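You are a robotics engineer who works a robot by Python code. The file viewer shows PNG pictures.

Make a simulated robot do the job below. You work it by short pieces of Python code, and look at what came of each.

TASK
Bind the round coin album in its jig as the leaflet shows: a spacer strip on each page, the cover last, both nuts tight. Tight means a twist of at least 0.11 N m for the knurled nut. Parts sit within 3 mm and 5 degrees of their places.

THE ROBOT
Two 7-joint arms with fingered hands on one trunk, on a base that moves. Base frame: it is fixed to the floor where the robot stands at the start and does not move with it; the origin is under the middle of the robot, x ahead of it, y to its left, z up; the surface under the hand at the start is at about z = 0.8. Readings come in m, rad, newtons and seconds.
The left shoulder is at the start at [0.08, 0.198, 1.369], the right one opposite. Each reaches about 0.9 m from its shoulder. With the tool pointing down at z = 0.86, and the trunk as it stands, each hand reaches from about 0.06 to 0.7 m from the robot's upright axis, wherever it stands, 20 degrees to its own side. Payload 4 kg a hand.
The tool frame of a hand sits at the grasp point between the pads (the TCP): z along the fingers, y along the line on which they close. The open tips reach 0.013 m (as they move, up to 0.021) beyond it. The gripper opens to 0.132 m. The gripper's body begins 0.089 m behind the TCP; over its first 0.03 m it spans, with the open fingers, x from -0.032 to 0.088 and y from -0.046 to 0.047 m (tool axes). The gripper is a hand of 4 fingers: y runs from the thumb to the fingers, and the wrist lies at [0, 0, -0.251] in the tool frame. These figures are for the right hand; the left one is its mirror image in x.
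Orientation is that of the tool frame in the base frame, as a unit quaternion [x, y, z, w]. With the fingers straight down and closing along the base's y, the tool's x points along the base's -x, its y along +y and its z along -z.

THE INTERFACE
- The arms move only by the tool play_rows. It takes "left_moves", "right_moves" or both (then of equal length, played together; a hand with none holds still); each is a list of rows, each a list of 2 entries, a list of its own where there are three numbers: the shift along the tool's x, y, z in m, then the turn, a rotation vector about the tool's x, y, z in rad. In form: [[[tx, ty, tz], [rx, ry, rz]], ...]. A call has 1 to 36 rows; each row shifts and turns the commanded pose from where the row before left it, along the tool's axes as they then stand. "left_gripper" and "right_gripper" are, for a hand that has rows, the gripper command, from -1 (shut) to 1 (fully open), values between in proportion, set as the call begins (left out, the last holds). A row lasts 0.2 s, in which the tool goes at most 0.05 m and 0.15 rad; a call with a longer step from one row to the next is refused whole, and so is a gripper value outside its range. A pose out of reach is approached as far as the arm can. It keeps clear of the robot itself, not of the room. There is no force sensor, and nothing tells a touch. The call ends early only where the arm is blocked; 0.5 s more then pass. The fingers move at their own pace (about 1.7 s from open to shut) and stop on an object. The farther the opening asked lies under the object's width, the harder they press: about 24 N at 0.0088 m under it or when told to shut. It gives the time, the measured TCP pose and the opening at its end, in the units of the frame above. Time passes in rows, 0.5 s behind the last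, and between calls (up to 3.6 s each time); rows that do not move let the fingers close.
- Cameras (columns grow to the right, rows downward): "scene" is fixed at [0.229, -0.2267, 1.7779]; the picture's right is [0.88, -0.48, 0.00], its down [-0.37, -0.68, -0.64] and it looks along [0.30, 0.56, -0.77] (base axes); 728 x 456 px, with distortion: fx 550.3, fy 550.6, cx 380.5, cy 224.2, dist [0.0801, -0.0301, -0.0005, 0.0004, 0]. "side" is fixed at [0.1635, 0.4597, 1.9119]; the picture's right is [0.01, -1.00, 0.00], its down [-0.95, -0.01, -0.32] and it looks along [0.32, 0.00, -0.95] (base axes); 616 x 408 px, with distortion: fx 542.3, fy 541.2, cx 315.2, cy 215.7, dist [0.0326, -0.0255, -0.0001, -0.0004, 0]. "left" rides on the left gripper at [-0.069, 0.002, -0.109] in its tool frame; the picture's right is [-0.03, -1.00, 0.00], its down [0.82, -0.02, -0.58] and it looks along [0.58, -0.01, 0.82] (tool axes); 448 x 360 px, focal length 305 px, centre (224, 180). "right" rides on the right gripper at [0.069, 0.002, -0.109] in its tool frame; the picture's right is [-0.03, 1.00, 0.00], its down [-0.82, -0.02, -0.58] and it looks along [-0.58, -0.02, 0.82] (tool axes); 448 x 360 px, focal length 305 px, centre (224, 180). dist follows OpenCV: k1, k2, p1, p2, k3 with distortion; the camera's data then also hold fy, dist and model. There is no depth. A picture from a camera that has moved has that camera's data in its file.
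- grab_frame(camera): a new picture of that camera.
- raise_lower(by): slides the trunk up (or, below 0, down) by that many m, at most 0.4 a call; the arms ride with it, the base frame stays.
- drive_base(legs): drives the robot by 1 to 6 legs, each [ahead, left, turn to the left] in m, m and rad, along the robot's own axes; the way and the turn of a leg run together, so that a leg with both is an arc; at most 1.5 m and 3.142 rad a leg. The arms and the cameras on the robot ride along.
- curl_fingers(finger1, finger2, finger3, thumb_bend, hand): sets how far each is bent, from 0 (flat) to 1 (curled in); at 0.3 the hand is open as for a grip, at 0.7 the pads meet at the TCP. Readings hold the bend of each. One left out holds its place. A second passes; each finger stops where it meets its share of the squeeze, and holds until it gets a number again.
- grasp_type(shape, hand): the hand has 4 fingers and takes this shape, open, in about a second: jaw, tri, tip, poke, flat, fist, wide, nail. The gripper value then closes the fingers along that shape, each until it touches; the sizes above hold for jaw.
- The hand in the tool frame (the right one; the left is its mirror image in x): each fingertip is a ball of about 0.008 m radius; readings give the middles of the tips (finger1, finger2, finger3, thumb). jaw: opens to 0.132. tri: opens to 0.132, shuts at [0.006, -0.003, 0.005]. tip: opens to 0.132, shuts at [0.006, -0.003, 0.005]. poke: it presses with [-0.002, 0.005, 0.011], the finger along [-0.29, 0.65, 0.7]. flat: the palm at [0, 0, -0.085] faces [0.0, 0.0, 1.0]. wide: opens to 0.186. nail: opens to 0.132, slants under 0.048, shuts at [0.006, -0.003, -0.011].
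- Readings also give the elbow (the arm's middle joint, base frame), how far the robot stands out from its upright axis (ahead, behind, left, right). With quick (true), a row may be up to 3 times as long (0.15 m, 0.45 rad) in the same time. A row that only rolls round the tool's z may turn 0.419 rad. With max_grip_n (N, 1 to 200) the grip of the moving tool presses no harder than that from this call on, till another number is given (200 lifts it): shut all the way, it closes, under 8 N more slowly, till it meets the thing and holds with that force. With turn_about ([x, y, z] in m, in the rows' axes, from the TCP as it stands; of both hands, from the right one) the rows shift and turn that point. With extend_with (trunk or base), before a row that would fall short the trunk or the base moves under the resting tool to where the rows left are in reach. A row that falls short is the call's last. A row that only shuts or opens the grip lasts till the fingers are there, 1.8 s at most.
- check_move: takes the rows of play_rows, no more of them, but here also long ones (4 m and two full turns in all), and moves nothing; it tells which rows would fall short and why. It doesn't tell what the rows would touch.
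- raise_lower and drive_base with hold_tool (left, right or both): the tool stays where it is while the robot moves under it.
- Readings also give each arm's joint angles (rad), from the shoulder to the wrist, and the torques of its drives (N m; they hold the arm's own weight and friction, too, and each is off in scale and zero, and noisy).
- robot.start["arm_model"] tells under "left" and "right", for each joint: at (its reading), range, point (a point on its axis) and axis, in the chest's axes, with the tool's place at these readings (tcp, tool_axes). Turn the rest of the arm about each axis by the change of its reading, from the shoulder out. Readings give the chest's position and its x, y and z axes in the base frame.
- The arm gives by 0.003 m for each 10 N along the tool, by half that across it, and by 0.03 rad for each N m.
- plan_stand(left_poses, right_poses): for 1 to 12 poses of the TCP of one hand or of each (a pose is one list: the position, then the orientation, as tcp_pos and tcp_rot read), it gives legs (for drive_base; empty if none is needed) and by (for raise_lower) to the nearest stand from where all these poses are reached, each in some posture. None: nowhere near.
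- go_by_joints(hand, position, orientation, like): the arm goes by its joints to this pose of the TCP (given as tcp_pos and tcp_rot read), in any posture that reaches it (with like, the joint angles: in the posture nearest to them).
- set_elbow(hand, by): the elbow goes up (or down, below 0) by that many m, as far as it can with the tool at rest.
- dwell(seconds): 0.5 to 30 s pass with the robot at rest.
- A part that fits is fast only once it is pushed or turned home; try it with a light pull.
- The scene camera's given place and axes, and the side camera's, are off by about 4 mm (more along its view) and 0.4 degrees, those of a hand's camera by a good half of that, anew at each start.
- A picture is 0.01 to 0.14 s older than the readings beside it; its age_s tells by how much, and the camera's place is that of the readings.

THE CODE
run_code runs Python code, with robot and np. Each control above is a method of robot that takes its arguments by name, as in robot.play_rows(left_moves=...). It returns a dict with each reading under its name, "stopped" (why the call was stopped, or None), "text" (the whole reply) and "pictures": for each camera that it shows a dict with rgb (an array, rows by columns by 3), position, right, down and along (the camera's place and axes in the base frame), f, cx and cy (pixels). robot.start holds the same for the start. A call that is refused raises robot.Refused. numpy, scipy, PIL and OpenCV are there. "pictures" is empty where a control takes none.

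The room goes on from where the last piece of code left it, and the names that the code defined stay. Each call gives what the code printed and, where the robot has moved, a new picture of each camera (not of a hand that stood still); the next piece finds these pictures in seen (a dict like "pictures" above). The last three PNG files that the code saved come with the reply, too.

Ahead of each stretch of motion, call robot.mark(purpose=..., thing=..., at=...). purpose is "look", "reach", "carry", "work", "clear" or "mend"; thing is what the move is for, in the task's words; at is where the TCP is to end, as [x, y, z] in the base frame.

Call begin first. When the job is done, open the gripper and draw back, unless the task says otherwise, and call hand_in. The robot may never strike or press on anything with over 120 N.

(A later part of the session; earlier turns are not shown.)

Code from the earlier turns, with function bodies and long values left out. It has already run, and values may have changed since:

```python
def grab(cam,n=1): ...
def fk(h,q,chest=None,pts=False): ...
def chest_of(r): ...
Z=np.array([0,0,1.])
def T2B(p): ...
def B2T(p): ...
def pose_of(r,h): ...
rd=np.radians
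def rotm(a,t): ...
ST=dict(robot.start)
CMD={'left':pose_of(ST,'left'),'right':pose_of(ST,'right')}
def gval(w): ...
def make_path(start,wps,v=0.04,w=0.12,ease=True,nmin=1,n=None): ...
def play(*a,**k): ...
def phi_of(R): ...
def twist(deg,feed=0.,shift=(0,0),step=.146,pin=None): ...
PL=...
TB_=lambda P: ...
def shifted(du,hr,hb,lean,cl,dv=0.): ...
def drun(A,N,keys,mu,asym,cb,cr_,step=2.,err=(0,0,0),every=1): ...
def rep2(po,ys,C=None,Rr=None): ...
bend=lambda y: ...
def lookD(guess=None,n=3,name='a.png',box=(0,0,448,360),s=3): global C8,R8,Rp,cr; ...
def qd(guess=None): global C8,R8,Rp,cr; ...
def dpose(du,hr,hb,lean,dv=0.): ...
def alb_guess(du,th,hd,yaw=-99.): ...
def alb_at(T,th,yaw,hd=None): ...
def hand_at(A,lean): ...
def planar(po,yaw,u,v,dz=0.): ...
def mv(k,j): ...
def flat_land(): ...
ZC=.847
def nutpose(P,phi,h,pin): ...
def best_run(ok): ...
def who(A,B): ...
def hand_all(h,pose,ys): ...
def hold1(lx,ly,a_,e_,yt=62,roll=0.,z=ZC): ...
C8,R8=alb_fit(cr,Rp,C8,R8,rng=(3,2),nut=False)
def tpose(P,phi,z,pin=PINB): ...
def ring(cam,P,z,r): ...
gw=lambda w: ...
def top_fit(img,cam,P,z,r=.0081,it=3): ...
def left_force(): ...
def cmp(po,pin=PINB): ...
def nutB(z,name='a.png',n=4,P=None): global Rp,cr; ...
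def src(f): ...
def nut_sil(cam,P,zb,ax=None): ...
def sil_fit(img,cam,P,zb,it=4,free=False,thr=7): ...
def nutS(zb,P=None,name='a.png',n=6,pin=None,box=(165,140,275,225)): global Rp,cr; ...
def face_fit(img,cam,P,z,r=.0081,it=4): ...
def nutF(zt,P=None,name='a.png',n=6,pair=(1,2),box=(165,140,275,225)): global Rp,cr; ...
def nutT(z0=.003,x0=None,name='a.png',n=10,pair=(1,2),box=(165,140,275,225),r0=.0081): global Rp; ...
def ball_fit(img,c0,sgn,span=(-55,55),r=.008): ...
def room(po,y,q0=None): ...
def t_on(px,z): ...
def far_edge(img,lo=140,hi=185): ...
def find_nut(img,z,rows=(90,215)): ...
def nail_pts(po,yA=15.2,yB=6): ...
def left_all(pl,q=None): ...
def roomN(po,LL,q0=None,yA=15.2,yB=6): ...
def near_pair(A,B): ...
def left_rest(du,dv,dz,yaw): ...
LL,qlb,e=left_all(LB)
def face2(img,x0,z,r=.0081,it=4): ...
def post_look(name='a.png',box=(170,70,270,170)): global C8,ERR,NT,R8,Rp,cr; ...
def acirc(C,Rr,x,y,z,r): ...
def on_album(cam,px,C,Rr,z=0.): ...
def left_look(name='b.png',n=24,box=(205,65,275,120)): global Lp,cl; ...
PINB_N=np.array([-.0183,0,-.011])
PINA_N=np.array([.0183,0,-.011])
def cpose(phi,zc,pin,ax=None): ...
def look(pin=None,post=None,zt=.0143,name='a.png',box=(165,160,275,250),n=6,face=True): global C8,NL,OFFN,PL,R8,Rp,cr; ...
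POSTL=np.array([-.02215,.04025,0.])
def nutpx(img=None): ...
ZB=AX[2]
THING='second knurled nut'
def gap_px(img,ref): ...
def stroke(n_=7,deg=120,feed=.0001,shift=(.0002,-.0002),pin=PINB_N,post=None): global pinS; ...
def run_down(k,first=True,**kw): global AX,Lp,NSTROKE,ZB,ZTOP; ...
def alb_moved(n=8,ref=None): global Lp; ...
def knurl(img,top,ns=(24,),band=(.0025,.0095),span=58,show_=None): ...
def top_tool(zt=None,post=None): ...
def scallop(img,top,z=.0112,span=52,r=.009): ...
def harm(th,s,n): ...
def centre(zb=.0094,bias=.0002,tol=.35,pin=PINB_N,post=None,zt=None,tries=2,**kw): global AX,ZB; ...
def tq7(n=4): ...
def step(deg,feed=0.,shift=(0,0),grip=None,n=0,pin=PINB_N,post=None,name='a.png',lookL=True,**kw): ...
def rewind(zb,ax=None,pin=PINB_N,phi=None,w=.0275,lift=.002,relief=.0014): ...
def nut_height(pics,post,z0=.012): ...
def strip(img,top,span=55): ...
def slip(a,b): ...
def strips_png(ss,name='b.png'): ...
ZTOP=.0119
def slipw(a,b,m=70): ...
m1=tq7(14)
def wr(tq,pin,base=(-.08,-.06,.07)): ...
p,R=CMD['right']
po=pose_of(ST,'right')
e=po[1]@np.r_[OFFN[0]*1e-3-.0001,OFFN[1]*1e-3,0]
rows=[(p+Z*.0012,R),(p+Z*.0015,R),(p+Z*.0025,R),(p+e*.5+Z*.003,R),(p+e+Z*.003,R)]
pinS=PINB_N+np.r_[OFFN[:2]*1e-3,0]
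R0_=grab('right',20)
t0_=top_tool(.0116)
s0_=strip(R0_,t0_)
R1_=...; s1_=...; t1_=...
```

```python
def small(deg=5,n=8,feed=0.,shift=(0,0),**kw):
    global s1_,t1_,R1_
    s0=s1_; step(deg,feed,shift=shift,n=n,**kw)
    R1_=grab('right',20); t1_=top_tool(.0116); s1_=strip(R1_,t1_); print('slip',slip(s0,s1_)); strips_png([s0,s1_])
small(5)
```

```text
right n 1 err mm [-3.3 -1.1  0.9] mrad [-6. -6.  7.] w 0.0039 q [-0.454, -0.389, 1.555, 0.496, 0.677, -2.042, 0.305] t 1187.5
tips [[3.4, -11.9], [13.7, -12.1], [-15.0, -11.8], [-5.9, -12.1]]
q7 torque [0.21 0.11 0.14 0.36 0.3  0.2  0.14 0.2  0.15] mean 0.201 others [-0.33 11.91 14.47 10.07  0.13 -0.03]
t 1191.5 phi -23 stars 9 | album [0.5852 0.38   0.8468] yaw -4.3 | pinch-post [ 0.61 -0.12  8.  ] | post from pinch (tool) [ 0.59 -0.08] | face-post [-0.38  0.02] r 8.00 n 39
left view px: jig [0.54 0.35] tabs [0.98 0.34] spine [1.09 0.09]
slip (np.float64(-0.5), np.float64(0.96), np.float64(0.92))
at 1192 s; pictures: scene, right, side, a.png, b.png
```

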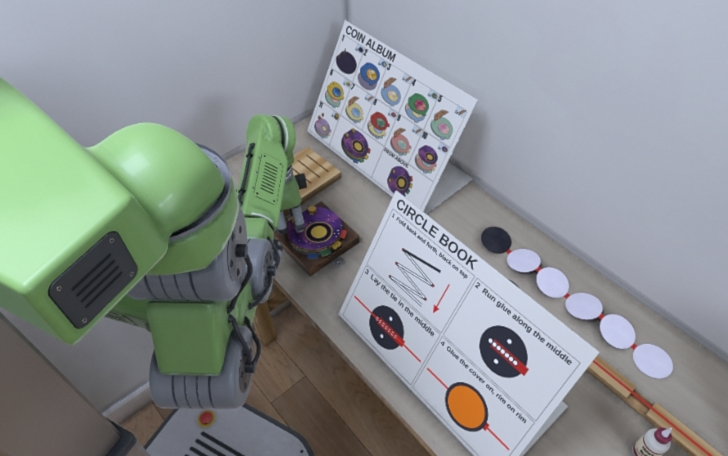

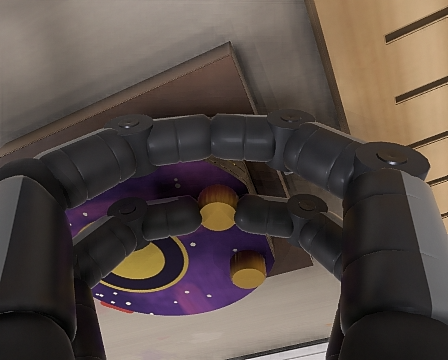

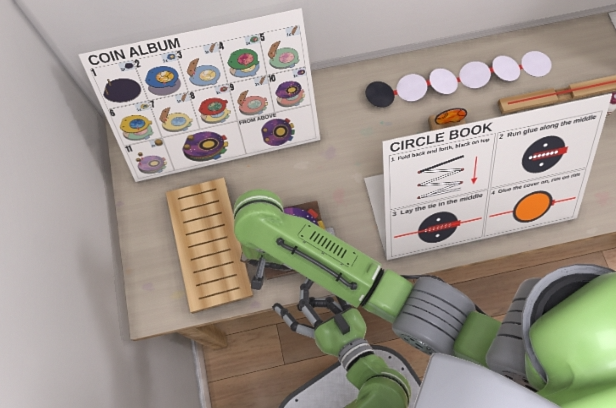

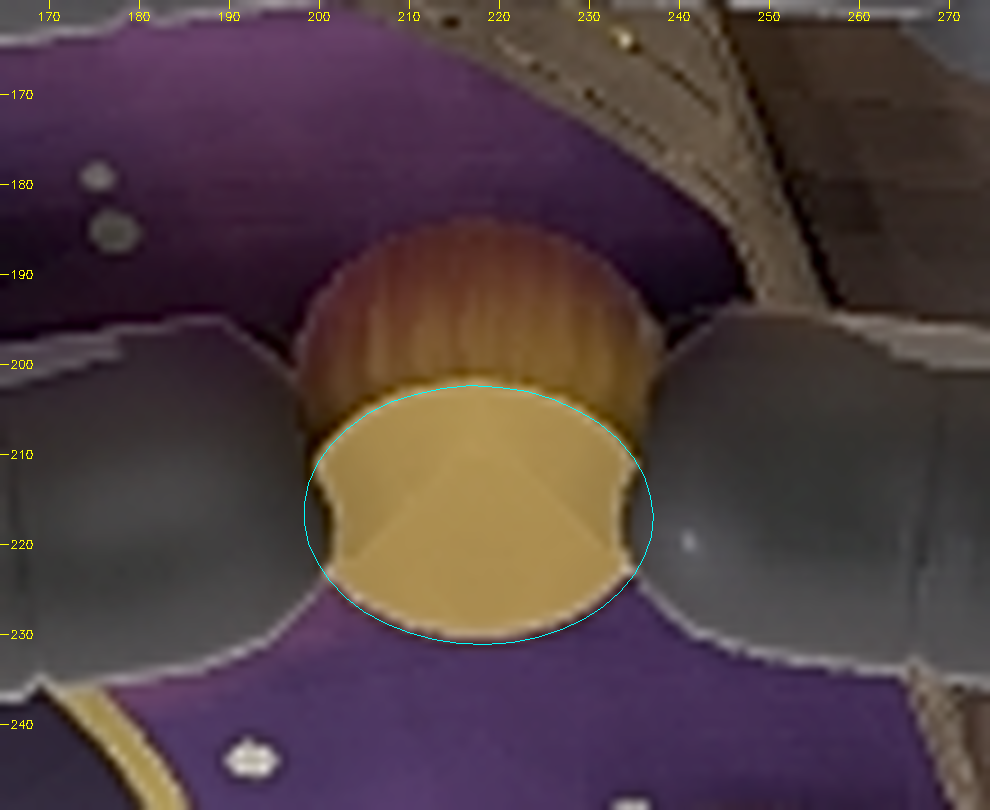

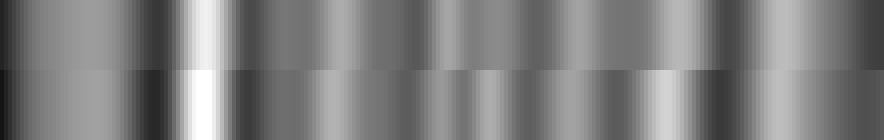

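```python
small(10,n=10)
```

```text
right n 2 err mm [-2.5  0.2  1.8] mrad [-3. -3.  2.] w 0.0039 q [-0.454, -0.374, 1.566, 0.459, 0.672, -2.025, 0.471] t 1192.3
tips [[3.4, -11.9], [13.7, -12.1], [-15.0, -11.8], [-5.9, -12.1]]
q7 torque [0.14 0.22 0.26 0.14 0.24 0.17 0.25 0.26 0.17 0.26 0.25] mean 0.215 others [-0.31 12.23 14.58 10.27  0.27  0.05]
t 1197.4 phi -33 stars 10 | album [0.586  0.3816 0.848 ] yaw -4.3 | pinch-post [ 0.79 -0.35  7.92] | post from pinch (tool) [ 0.85 -0.06] | face-post [-0.24 -0.01] r 8.02 n 38
left view px: jig [0.67 0.35] tabs [1.09 0.33] spine [1.19 0.02]
slip (np.float64(0.0), np.float64(0.97), np.float64(0.97))
at 1197 s; pictures: scene, right, side, a.png, b.png
```

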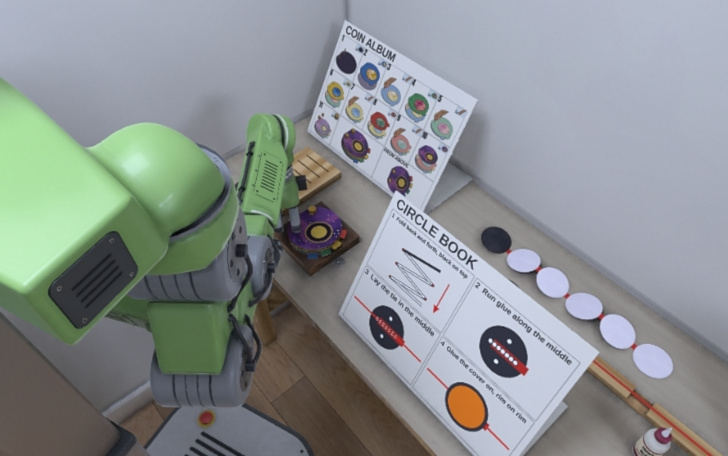

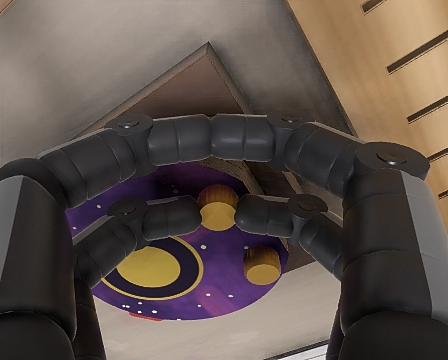

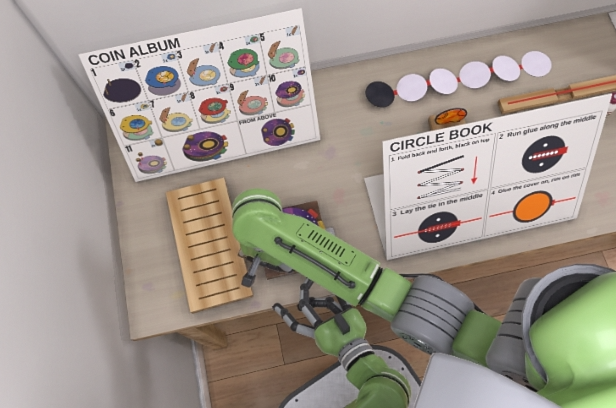

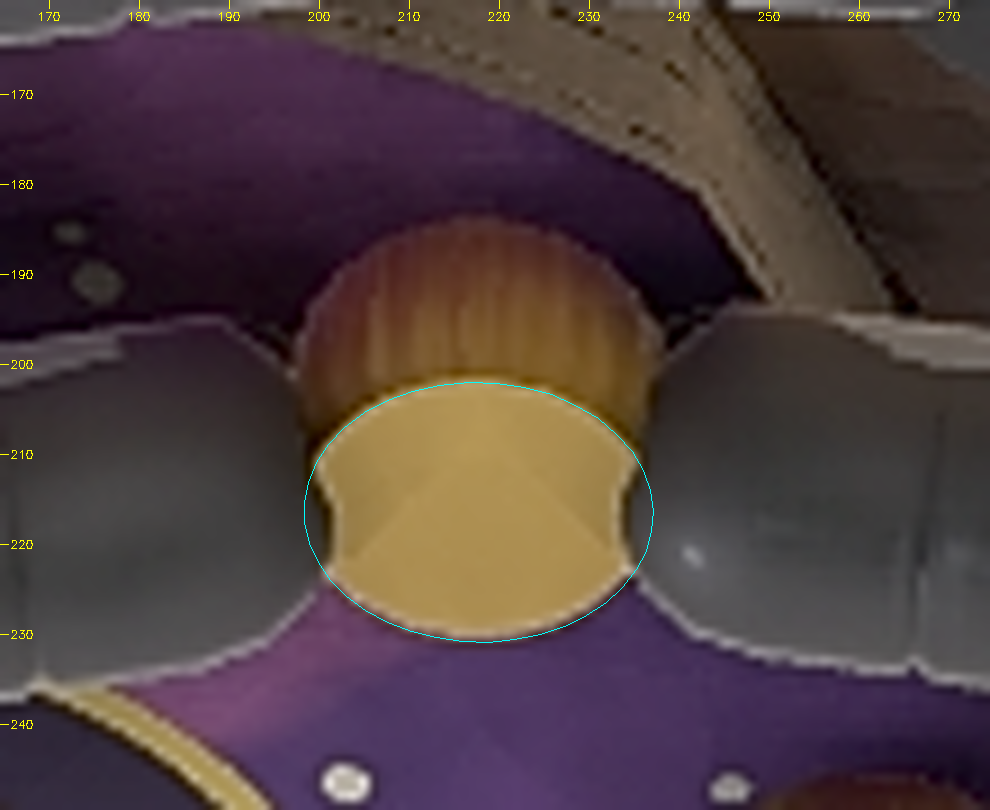

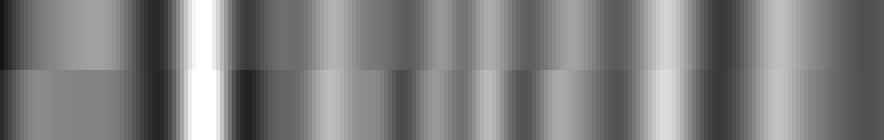

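```python
small(12,n=10)
```

```text
right n 2 err mm [-1.1  1.2  2.4] mrad [-2. -8.  6.] w 0.0039 q [-0.457, -0.354, 1.576, 0.417, 0.656, -2.005, 0.674] t 1198.2
tips [[3.4, -11.9], [13.7, -12.1], [-15.0, -11.8], [-5.9, -12.1]]
q7 torque [0.2  0.19 0.17 0.12 0.16 0.13 0.12 0.18 0.11 0.07 0.18] mean 0.148 others [-0.56 13.3  14.94 10.67  0.32  0.29]
t 1203.3 phi -45 stars 8 | album [0.5875 0.3827 0.8484] yaw -4.2 | pinch-post [ 0.58 -0.35  8.03] | post from pinch (tool) [ 0.65 -0.11] | face-post [-0.26  0.11] r 8.00 n 39
left view px: jig [0.95 0.38] tabs [1.33 0.4 ] spine [ 1.46 -0.05]
slip (np.float64(-2.5), np.float64(0.93), np.float64(0.44))
at 1203 s; pictures: scene, right, side, a.png, b.png
```

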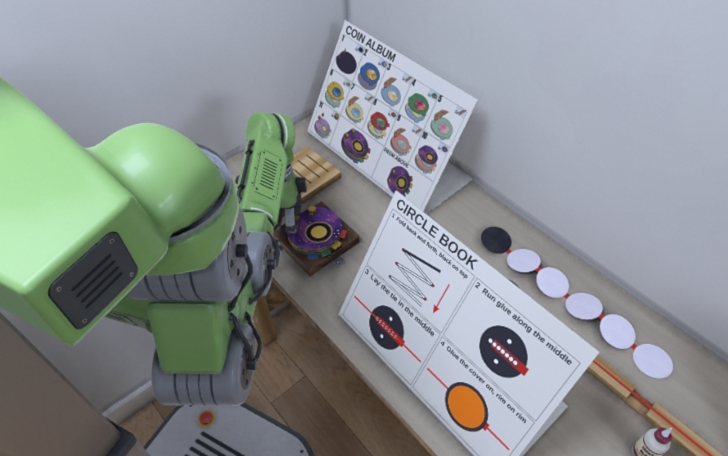

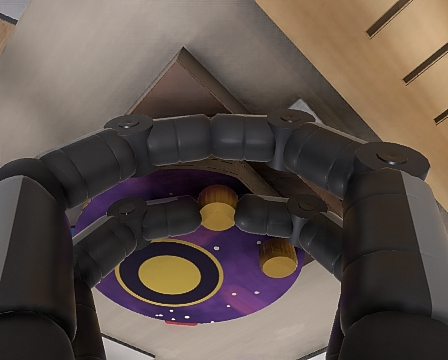

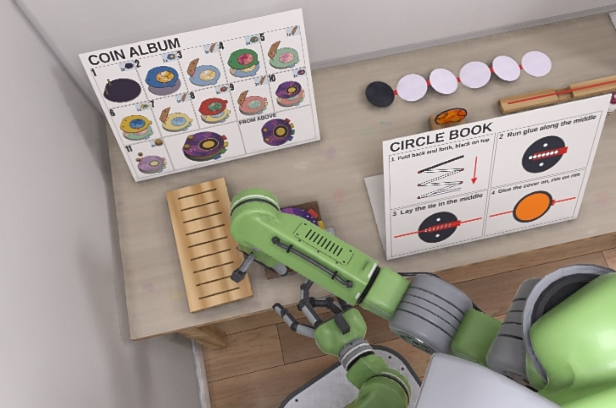

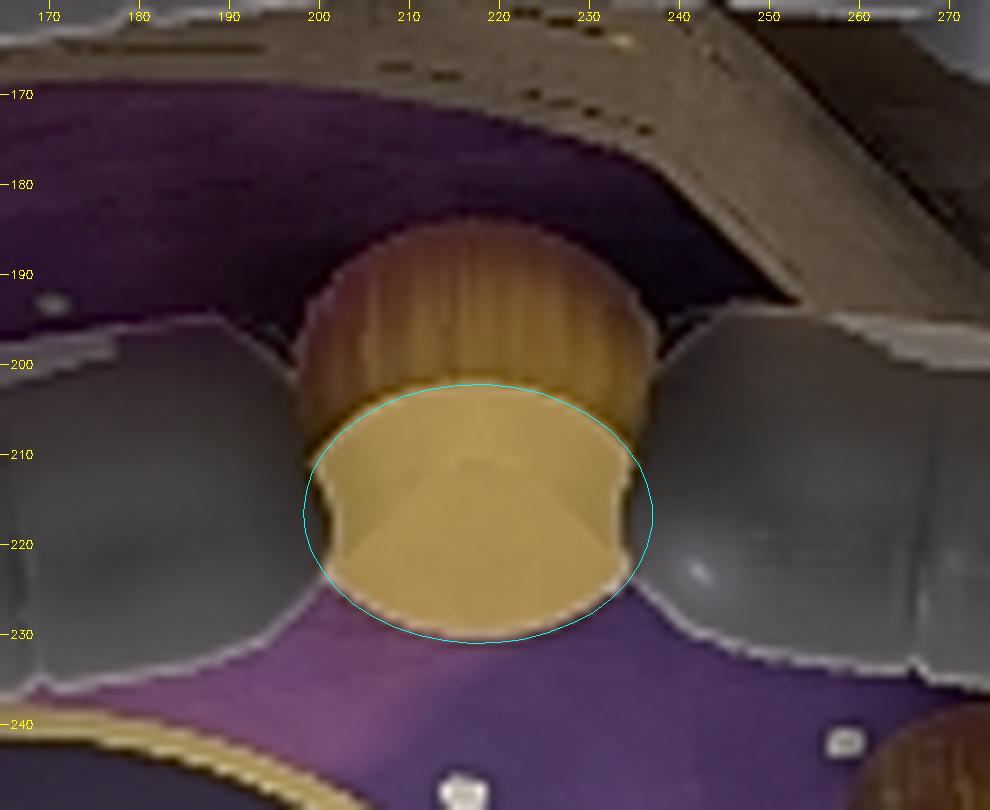

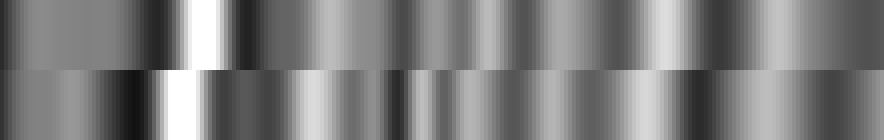

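```python
m2=tq7(16)
def wr(tq,pin,q=None,base=(-.04,-.10,.06)):
    q=np.array(ST['right_joint angles'] if q is None else q); p,R,Pj,Aj=fk('right',q,chest_of(ST),True); c=p+R@pin
    M=np.array([[Aj[j]@np.cross(c-Pj[j],R[:,0]),Aj[j]@np.cross(c-Pj[j],R[:,1]),Aj[j]@R[:,2]] for j in(4,5,6)])
    return np.round(np.linalg.solve(M,np.array(tq)[-3:]-np.array(base)),3)
D_=[([-0.449,-0.419,1.525,0.578,0.688,-2.07,-0.049],[-.62,-.08,.166]),([-0.454,-0.393,1.548,0.511,0.681,-2.051,0.223],[.04,-.15,.173]),([-0.454,-0.389,1.555,0.496,0.677,-2.042,0.305],[.13,-.03,.201]),([-0.454,-0.374,1.566,0.459,0.672,-2.025,0.471],[.27,.05,.215]),([-0.457,-0.354,1.576,0.417,0.656,-2.005,0.674],[.32,.29,.148]),([-0.457,-0.354,1.576,0.417,0.656,-2.005,0.674],m2)]
for q,t in D_: print(wr(t,PINB_N,q),wr(t,PINB_N,q,(-.15,.05,.08)))
```

```text
q7 torque [ 0.18  0.14  0.05  0.07  0.09 -0.03  0.18 -0.01  0.17  0.06  0.16  0.1   0.13  0.08  0.12  0.13  0.14] mean 0.104 others [-0.52 13.44 14.96 10.76  0.31  0.27]
[-2.965 -0.304  0.1  ] [-1.777 -0.919  0.069]
[ 0.779 -0.701  0.1  ] [ 1.742 -1.61   0.064]
[ 0.941 -0.299  0.136] [ 1.819 -1.281  0.098]
[ 1.444 -0.345  0.149] [ 2.136 -1.452  0.108]
[1.533 0.904 0.105] [ 1.975 -0.31   0.062]
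[1.46  0.965 0.061] [ 1.902 -0.249  0.019]
at 1211 s; pictures: scene, side
```

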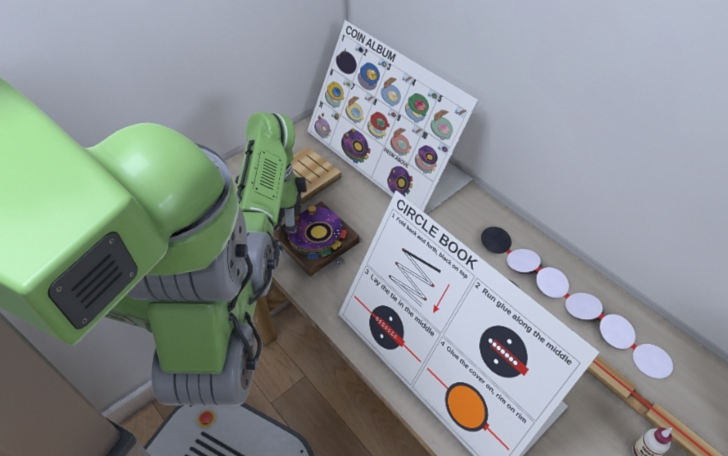

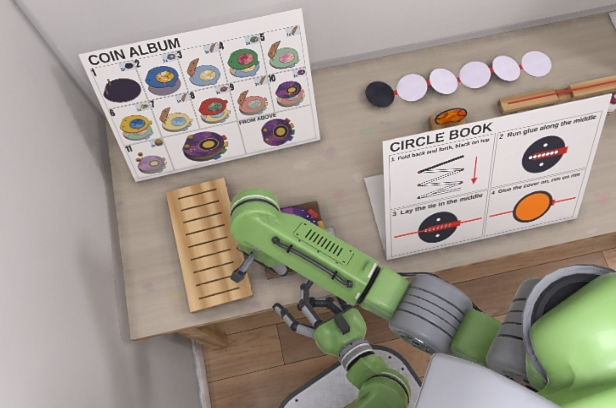

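```python
R1_=grab('right',12); t1_=top_tool(.0116); s2_=strip(R1_,t1_); print('creep at rest',slip(s1_,s2_),ST['time']); s1_=s2_
print(roomN(twist(10,pin=pinS)[-1],LL,yA=4,yB=14)[0])
small(10,n=0); print(ST['time']); m3=tq7(6); print(wr(m3,PINB_N),wr(m3,PINB_N,None,(-.15,.05,.08)))
```

```text
creep at rest (np.float64(0.0), np.float64(0.99), np.float64(0.99)) 1211.4
cover -1.1 farnut 7.8 jig 22 rack 35 leaflet 199 circle 175 left 37 ik 0.0000 q7 0.84
right n 2 err mm [-2.6  0.4  1.3] mrad [-3. -5.  4.] w 0.0039 q [-0.454, -0.333, 1.583, 0.379, 0.653, -1.991, 0.84] t 1212.3
tips [[3.4, -11.9], [13.7, -12.1], [-15.0, -11.8], [-5.9, -12.1]]
q7 torque [0.15] mean 0.150 others [-0.24 12.12 13.25  8.9  -0.03 -0.05]
t 1212.3 phi -55 stars 8 | album [0.5861 0.3818 0.8474] yaw -4.2 | pinch-post [ 0.66 -0.52  7.91] | post from pinch (tool) [ 0.79 -0.18] | face-post [-0.2   0.14] r 8.00 n 39
left view px: jig [0.3 0.3] tabs [0.74 0.23] spine [ 0.86 -0.03]
slip (np.float64(-1.5), np.float64(0.84), np.float64(0.65))
1212.3
q7 torque [0.15 0.21 0.19 0.25 0.2  0.18 0.33] mean 0.216 others [ 0.24 11.53 13.09  8.68 -0.05 -0.11]
[-0.093 -0.539  0.146] [ 0.135 -1.801  0.103]
at 1215 s; pictures: scene, right, side, a.png, b.png
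```

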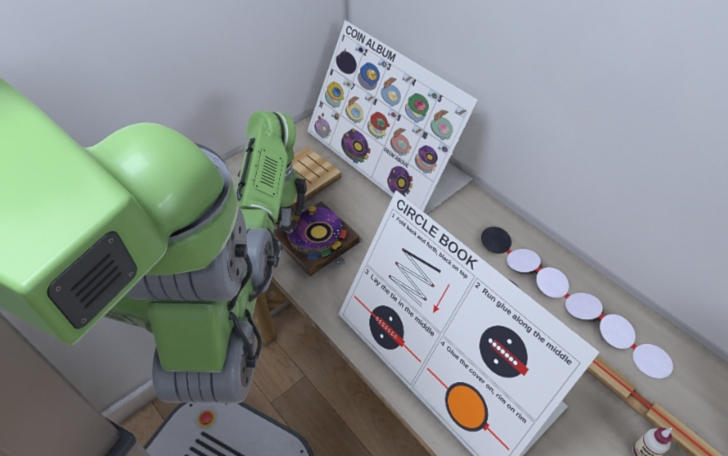

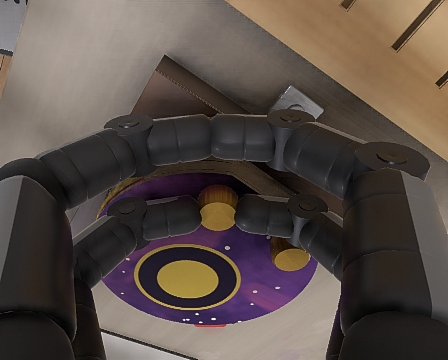

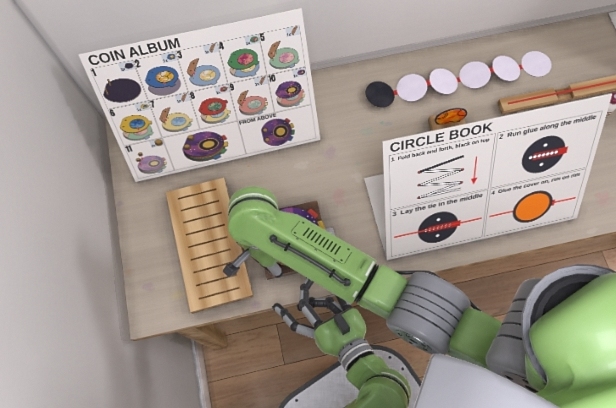

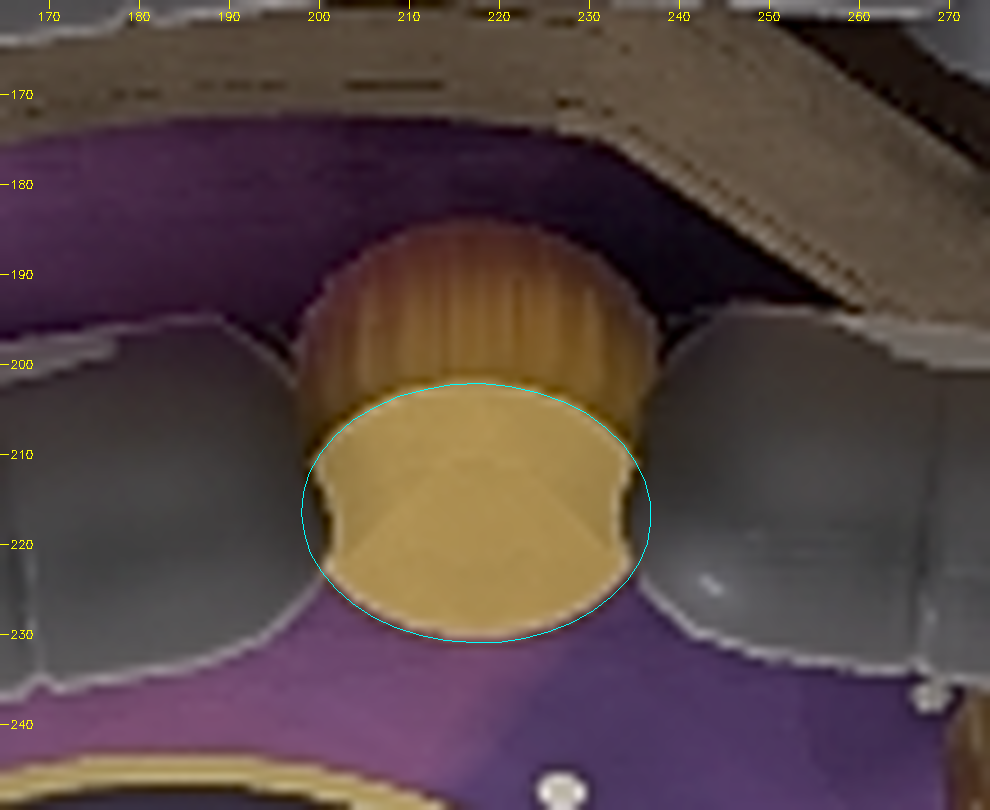

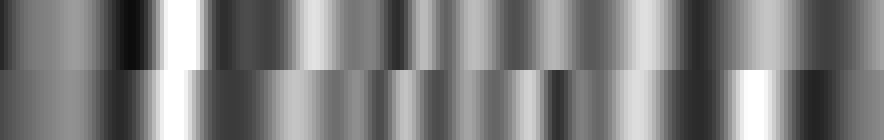

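```python
rewind(ZB,phi=12,relief=.0008); look(zt=ZTOP); mb=tq7(6)
centre(zb=.0098,bias=.0002,tol=.4,tries=1); pinS=PINB_N+np.r_[OFFN[:2]*1e-3,0]
```

```text
right n 10 err mm [-2.7  1.1  2.2] mrad [ 2. -6.  0.] w 0.0266 q [-0.438, -0.433, 1.531, 0.595, 0.702, -2.082, -0.293] t 1218.8
t 1218.8 phi 12 stars 7 | album [0.5865 0.3816 0.8479] yaw -4.2 | pinch-post [0.06 0.72 9.44] | post from pinch (tool) [ 0.25 -0.68] | face-post [-0.35 -0.19] r 8.06 n 46
q7 torque [ 0.07  0.04  0.03  0.01  0.03  0.09 -0.01] mean 0.037 others [ 0.15 11.23 14.09  9.66 -0.07 -0.11]
right n 1 err mm [-2.6  1.7  2.6] mrad [ 2. -6.  0.] w 0.0266 q [-0.435, -0.433, 1.532, 0.595, 0.703, -2.082, -0.295] t 1222.3
t 1222.3 phi 12 stars 9 | album [0.5859 0.3825 0.8483] yaw -4.0 | pinch-post [ 0.99 -0.2   9.86] | post from pinch (tool) [0.9  0.46] | face-post [-0.32 -0.2 ] r 8.06 n 48
at 1222 s; pictures: scene, right, side, a.png
```

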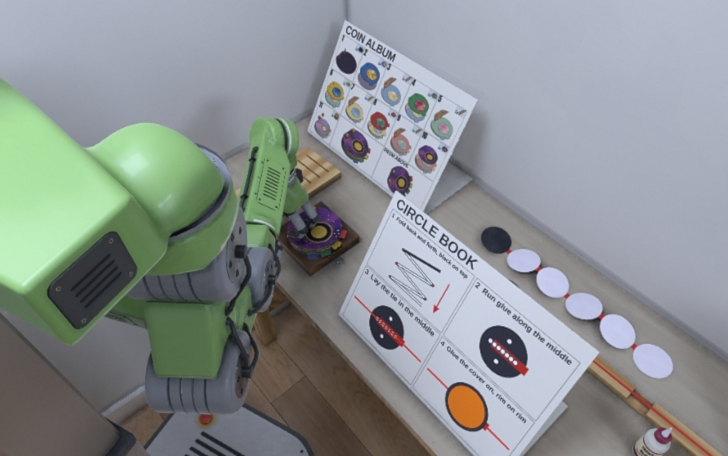

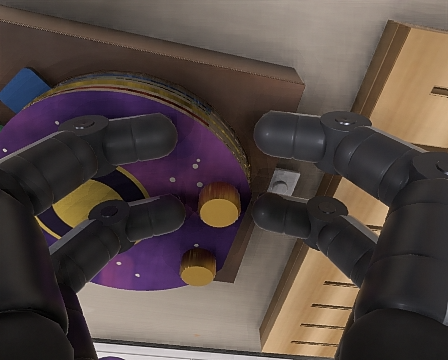

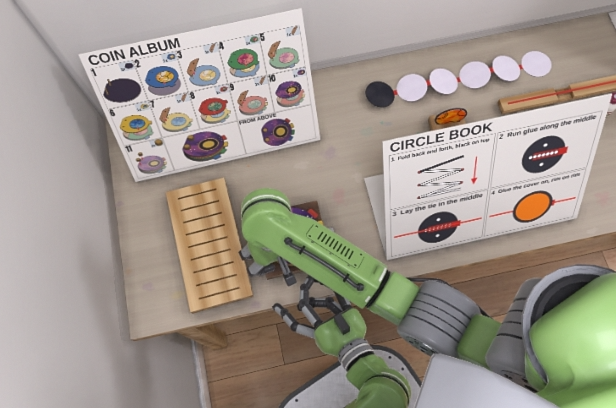

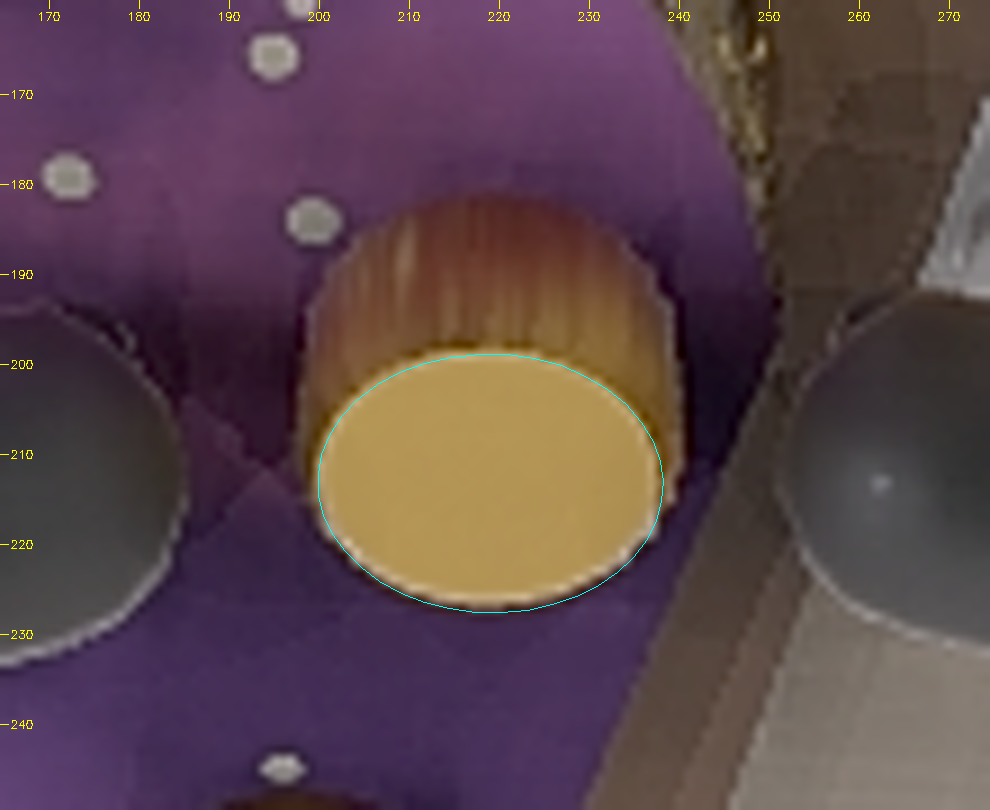

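```python
p,R=CMD['right']; e=R@np.array([.0005,.0003,0])
robot.mark(purpose='work',thing=THING,at=(p+e).tolist())
play(right=[(p+e,R)],rg=-1,max_grip_n=30); look(zt=ZTOP); pinS=PINB_N+np.r_[OFFN[:2]*1e-3,0]
R1_=grab('right',12); s1_=strip(R1_,top_tool(.0116))
if abs(OFFN[0]-.3)<.8: small(14,n=8,feed=.001)
```

```text
right n 1 err mm [-1.7  0.2  0.7] mrad [-0. -4.  0.] w 0.003 q [-0.436, -0.433, 1.531, 0.595, 0.702, -2.08, -0.295] t 1224.5
t 1224.5 phi 12 stars 8 | album [0.5869 0.3808 0.8479] yaw -3.9 | pinch-post [0.32 0.21 8.34] | post from pinch (tool) [ 0.35 -0.12] | face-post [-0.23 -0.29] r 8.04 n 37
right n 2 err mm [-1.3  0.4  1.7] mrad [-6. -1. -1.] w 0.003 q [-0.443, -0.417, 1.552, 0.541, 0.693, -2.063, -0.054] t 1225.2
tips [[3.9, -10.8], [14.1, -11.6], [-14.6, -12.1], [-5.9, -11.5]]
q7 torque [0.24 0.15 0.26 0.16 0.2  0.2  0.12 0.13 0.21] mean 0.186 others [-0.1  10.77 13.88  9.62  0.02 -0.23]
t 1229.3 phi -2 stars 6 | album [0.5873 0.3808 0.8479] yaw -4.2 | pinch-post [0.2  0.06 8.42] | post from pinch (tool) [ 0.2  -0.04] | face-post [-0.26 -0.1 ] r 8.04 n 39
left view px: jig [0.26 0.4 ] tabs [0.78 0.31] spine [1.23 0.14]
slip (np.float64(1.5), np.float64(0.84), np.float64(0.7))
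at 1229 s; pictures: scene, right, side, a.png, b.png
```

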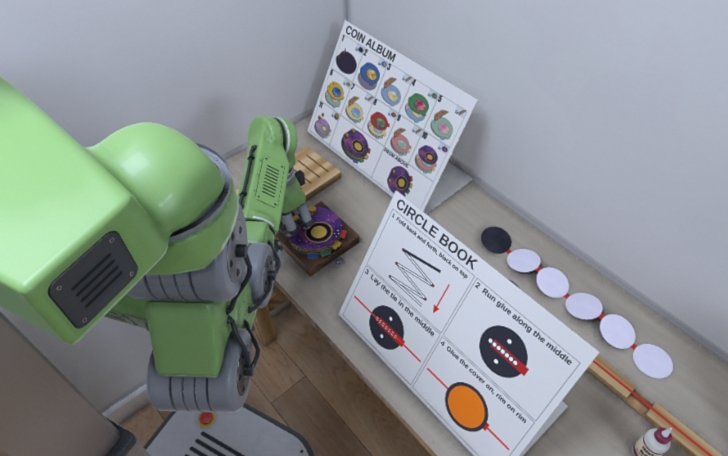

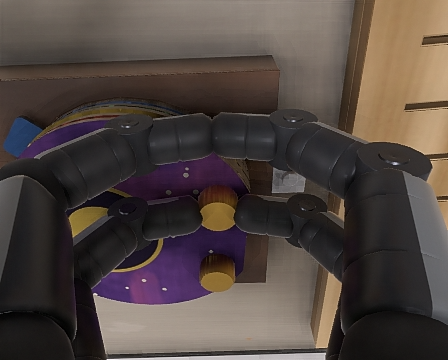

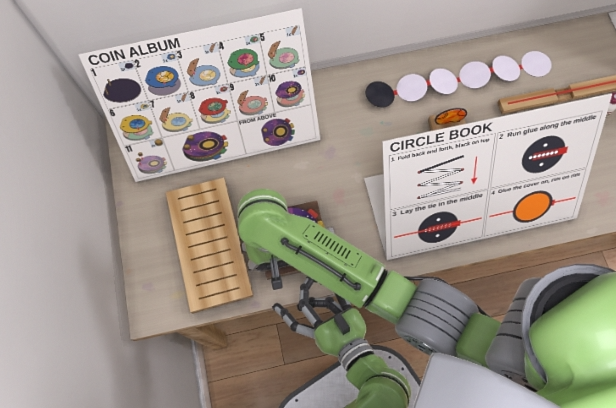

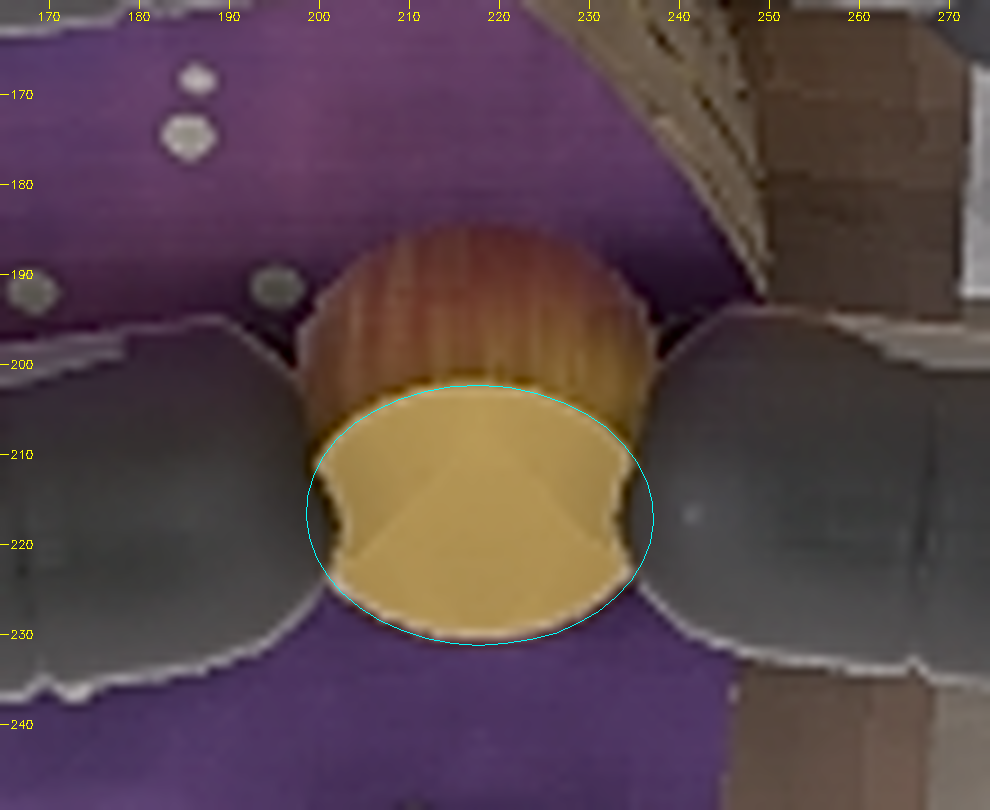

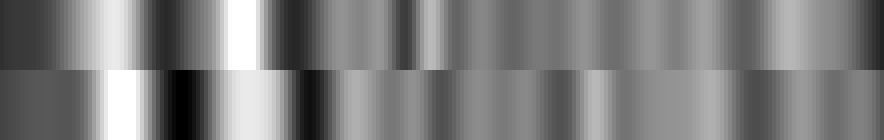

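```python
small(7,n=10); print(ST['right_joint angles'])
```

```text
right n 1 err mm [-1.8  0.5  1.7] mrad [-5. -3.  7.] w 0.0032 q [-0.45, -0.412, 1.562, 0.518, 0.684, -2.053, 0.063] t 1229.9
tips [[3.9, -10.8], [14.1, -11.6], [-14.3, -12.2], [-5.9, -11.5]]
q7 torque [0.2  0.26 0.24 0.26 0.14 0.19 0.21 0.2  0.23 0.25 0.17] mean 0.214 others [ 0.44 11.73 14.6  10.39 -0.16 -0.09]
t 1235.0 phi -9 stars 7 | album [0.5872 0.3811 0.8478] yaw -4.4 | pinch-post [-0.14  0.03  8.42] | post from pinch (tool) [-0.15 -0.02] | face-post [-0.28 -0.12] r 8.01 n 38
left view px: jig [0.24 0.32] tabs [0.74 0.28] spine [0.97 0.14]
slip (np.float64(-4.5), np.float64(0.83), np.float64(-0.29))
[-0.449, -0.41, 1.56, 0.518, 0.684, -2.051, 0.061]
at 1235 s; pictures: scene, right, side, a.png, b.png
```

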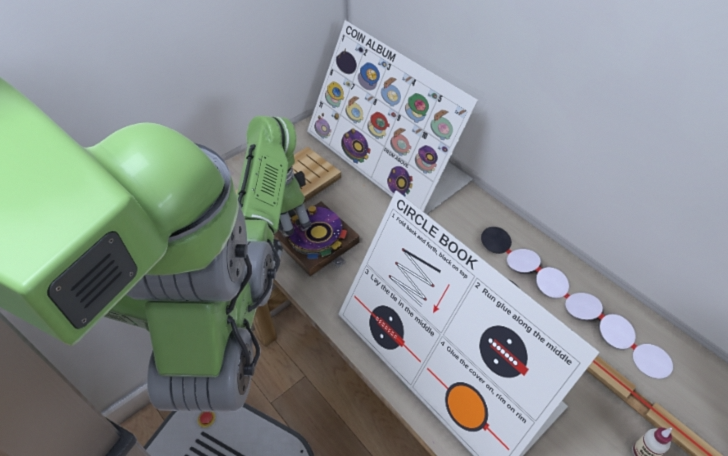

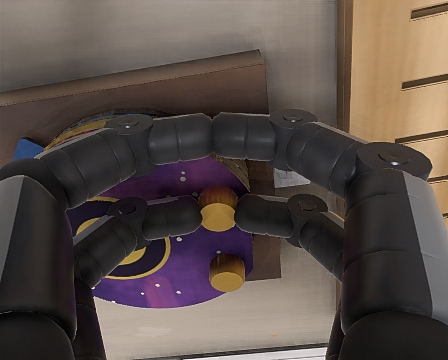

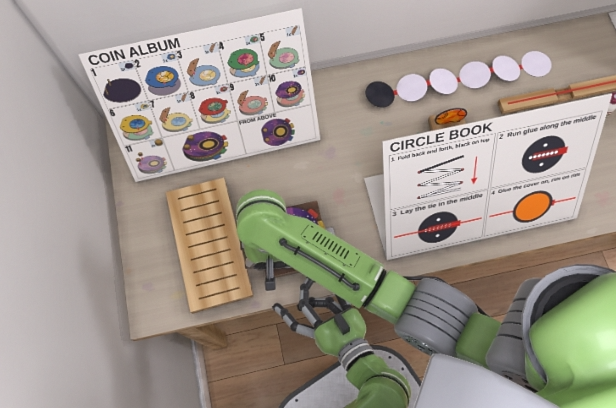

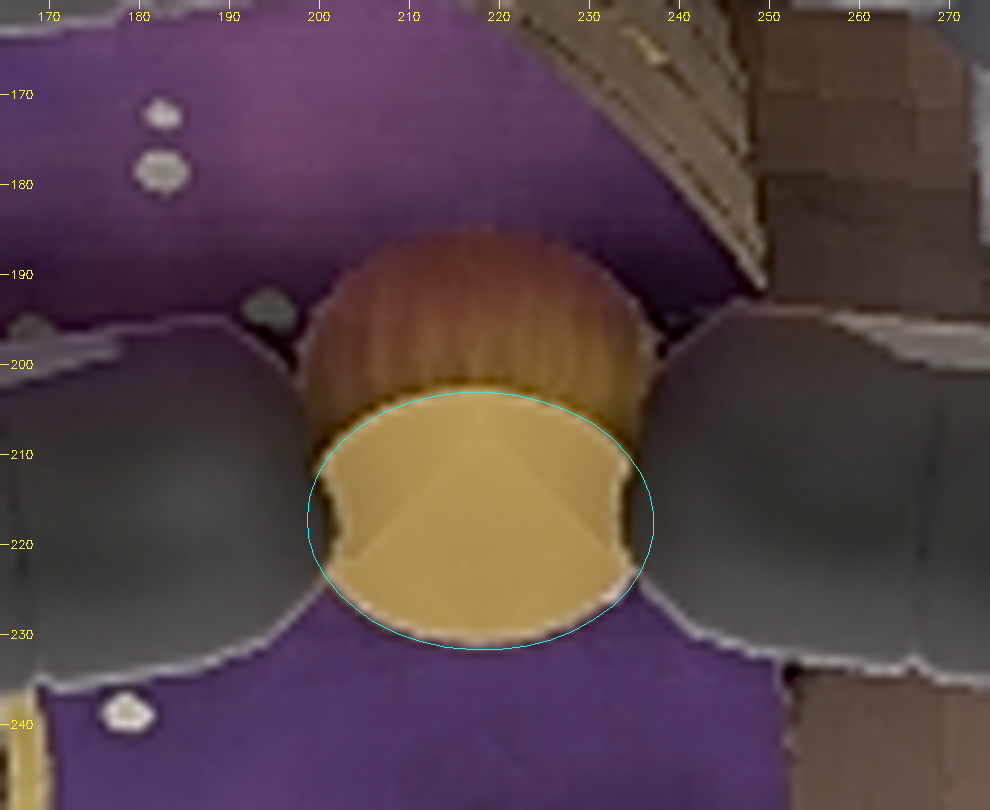

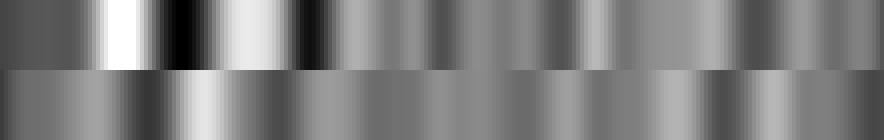

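```python
CSEAT,RSEAT=T2B([.5868,.3812,ZC]),rotm(Z,rd(-4.2))@np.array([T2B([1,0,0]),T2B([0,1,0]),Z]).T
NUTF=np.array([.02165,.0398,0]); PINA=PINA_N+[0,-.0005,0]
def d_nuts(po,yA,yB):
    a,r=nail_pts(po,yA,yB); l=(a-CSEAT)@RSEAT; out=[]
    for c in(POSTL,NUTF):
        dr=np.linalg.norm(l[:,:2]-c[:2],axis=1)-.009; dz=l[:,2]-.012
        out.append((np.where((dr>0)&(dz>0),np.hypot(dr,dz),np.maximum(dr,dz))-r).min()*1e3)
    return np.round(out,1)
p,R=CMD['right']; po=pose_of(ST,'right'); offs=(p+R@PINB_N)-(C8+R8@PL)   # commanded minus seen
print('offs',np.round(B2T(offs)*1e3,1))
AXF=C8+R8@NUTF+offs; ZBF=AXF[2]+.0098
goal=tpose(AXF,58,ZBF,PINA); up=(p+Z*.017,R); ov=(goal[0]+Z*.016,goal[1])
path=[(p+Z*.0008,R),(p+Z*.0012,R),(p+Z*.003,R),(p+Z*.009,R)]+make_path((p+Z*.009,R),[(up[0],rotm(Z,rd(2))@R),((up[0]+ov[0])/2+Z*.003,rotm(Z,rd(33))@R),ov,goal],v=.02,w=.14)
q=None
for a,b in path:
    s,q=roomN((a-offs,b),LL,q,21.7,21.7); print(round(phi_of(b)),s,d_nuts((a-offs,b),21.7,21.7))
print()
for ph in(66,58,30,0,-30,-58,-66):
    g=tpose(AXF-offs,ph,ZC+.0085,PINA); s,q=roomN(g,LL,q,14.3,5); print(ph,s,d_nuts(g,14.3,5),d_nuts(g,21.7,21.7))
```

```text
offs [ 1.7 -0.6 -1.8]
-9 cover 1.9 farnut 29.6 jig 25 rack 35 leaflet 223 circle 160 left 23 ik 0.0000 q7 0.06 [ 3.4 29.2]
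-9 cover 2.3 farnut 29.6 jig 25 rack 35 leaflet 223 circle 160 left 23 ik 0.0000 q7 0.07 [ 3.4 29.2]
-9 cover 4.1 farnut 29.6 jig 27 rack 37 leaflet 224 circle 160 left 23 ik 0.0000 q7 0.07 [ 3.5 29.2]
-9 cover 10.1 farnut 30.3 jig 33 rack 42 leaflet 227 circle 160 left 22 ik 0.0000 q7 0.08 [ 5.4 29.8]
-6 cover 18.2 farnut 33.7 jig 41 rack 50 leaflet 232 circle 160 left 25 ik 0.0001 q7 0.05 [10.2 33.2]
1 cover 19.7 farnut 27.6 jig 43 rack 52 leaflet 231 circle 163 left 36 ik 0.0001 q7 -0.08 [10.3 27.3]
8 cover 20.6 farnut 17.7 jig 44 rack 52 leaflet 219 circle 161 left 52 ik 0.0000 q7 -0.21 [12.9 17.5]
16 cover 21.1 farnut 10.0 jig 44 rack 51 leaflet 205 circle 163 left 56 ik 0.0000 q7 -0.36 [12.3 10. ]
23 cover 21.2 farnut 9.2 jig 44 rack 51 leaflet 192 circle 161 left 62 ik 0.0000 q7 -0.49 [13.1  9.2]
31 cover 21.1 farnut 9.1 jig 44 rack 51 leaflet 181 circle 156 left 68 ik 0.0000 q7 -0.63 [11.2  9.1]
38 cover 20.8 farnut 10.3 jig 44 rack 50 leaflet 169 circle 150 left 71 ik 0.0000 q7 -0.77 [11.  10.4]
46 cover 20.2 farnut 8.9 jig 43 rack 50 leaflet 158 circle 146 left 72 ik 0.0000 q7 -0.91 [12.7  9. ]
53 cover 19.2 farnut 9.7 jig 42 rack 50 leaflet 150 circle 142 left 72 ik 0.0001 q7 -1.05 [13.8 10.2]
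58 cover 14.0 farnut 7.1 jig 37 rack 45 leaflet 146 circle 140 left 71 ik 0.0001 q7 -1.14 [9.  7.7]
58 cover 2.3 farnut 2.7 jig 25 rack 35 leaflet 141 circle 137 left 68 ik 0.0002 q7 -1.16 [2.  3.5]

66 cover 0.3 farnut -4.7 jig 23 rack 38 leaflet 155 circle 137 left 66 ik 0.0001 q7 -1.29 [-3.  -3.9] [-3.9  3.5]
58 cover 0.3 farnut -4.7 jig 23 rack 37 leaflet 152 circle 137 left 68 ik 0.0001 q7 -1.16 [ 1.7 -3.9] [1.5 3.5]
30 cover 0.3 farnut -4.7 jig 23 rack 39 leaflet 149 circle 135 left 74 ik 0.0001 q7 -0.72 [17.8 -4. ] [18.2  3.4]
0 cover 0.3 farnut -4.7 jig 23 rack 43 leaflet 155 circle 133 left 77 ik 0.0001 q7 -0.23 [27.6 -4.2] [29.9  3.2]
-30 cover 0.3 farnut -4.6 jig 23 rack 47 leaflet 149 circle 134 left 82 ik 0.0001 q7 0.26 [21.9 -4.5] [22.3  2.9]
-58 cover 0.3 farnut -4.5 jig 23 rack 56 leaflet 151 circle 134 left 75 ik 0.0001 q7 0.73 [ 7.8 -4.7] [8.  2.7]
-66 cover 0.3 farnut -4.5 jig 23 rack 60 leaflet 153 circle 134 left 73 ik 0.0001 q7 0.86 [ 2.9 -4.8] [2.7 2.6]
at 1235 s; pictures: none, as the robot has not moved
```

```python
THING='first knurled nut'; BN=(150,95,285,185); PH0=52
goal=tpose(AXF,PH0,ZBF,PINA); ov=(goal[0]+Z*.016,goal[1])
path=[(p+Z*.0008,R),(p+Z*.0012,R),(p+Z*.003,R),(p+Z*.009,R)]+make_path((p+Z*.009,R),[(up[0],rotm(Z,rd(2))@R),((up[0]+ov[0])/2+Z*.003,rotm(Z,rd(30))@R),ov,(goal[0]+Z*.004,goal[1])],v=.02,w=.14)+[goal]
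print([d_nuts((a-offs,b),21.7,21.7).min() for a,b in path])
robot.mark(purpose='reach',thing=THING,at=goal[0].tolist())
play(right=path,rg=gval(.0275),max_grip_n=20)
print(np.round(np.array(ST['right_fingertips'])*1e3,1).tolist()); look(pin=PINA,post=NUTF,zt=ZTOP,box=BN); alb_moved(4)
```

```text
[np.float64(3.4), np.float64(3.4), np.float64(3.5), np.float64(5.4), np.float64(10.2), np.float64(10.5), np.float64(14.3), np.float64(9.3), np.float64(9.2), np.float64(10.3), np.float64(9.5), np.float64(9.9), np.float64(10.0), np.float64(4.0), np.float64(3.5)]
right n 15 err mm [-3.1  1.2  2.2] mrad [-6. -2.  3.] w 0.0277 q [-0.353, -0.054, 1.23, 0.529, 0.714, -2.108, -1.066] t 1239.1
[[18.2, 21.8, -11.4], [-17.5, 22.4, -10.6], [-18.7, -21.7, -11.2], [18.0, -21.7, -10.6]]
t 1239.1 phi 52 stars 6 | album [0.5863 0.3814 0.8484] yaw -4.2 | pinch-post [-0.46  0.17  9.67] | post from pinch (tool) [-0.12 -0.49] | face-post [ 0.14 -0.04] r 8.13 n 46
left view px: jig [0.29 0.37] tabs [ 0.61 -0.01] spine [ 1.64 -0.18]
at 1239 s; pictures: scene, right, side, a.png
```

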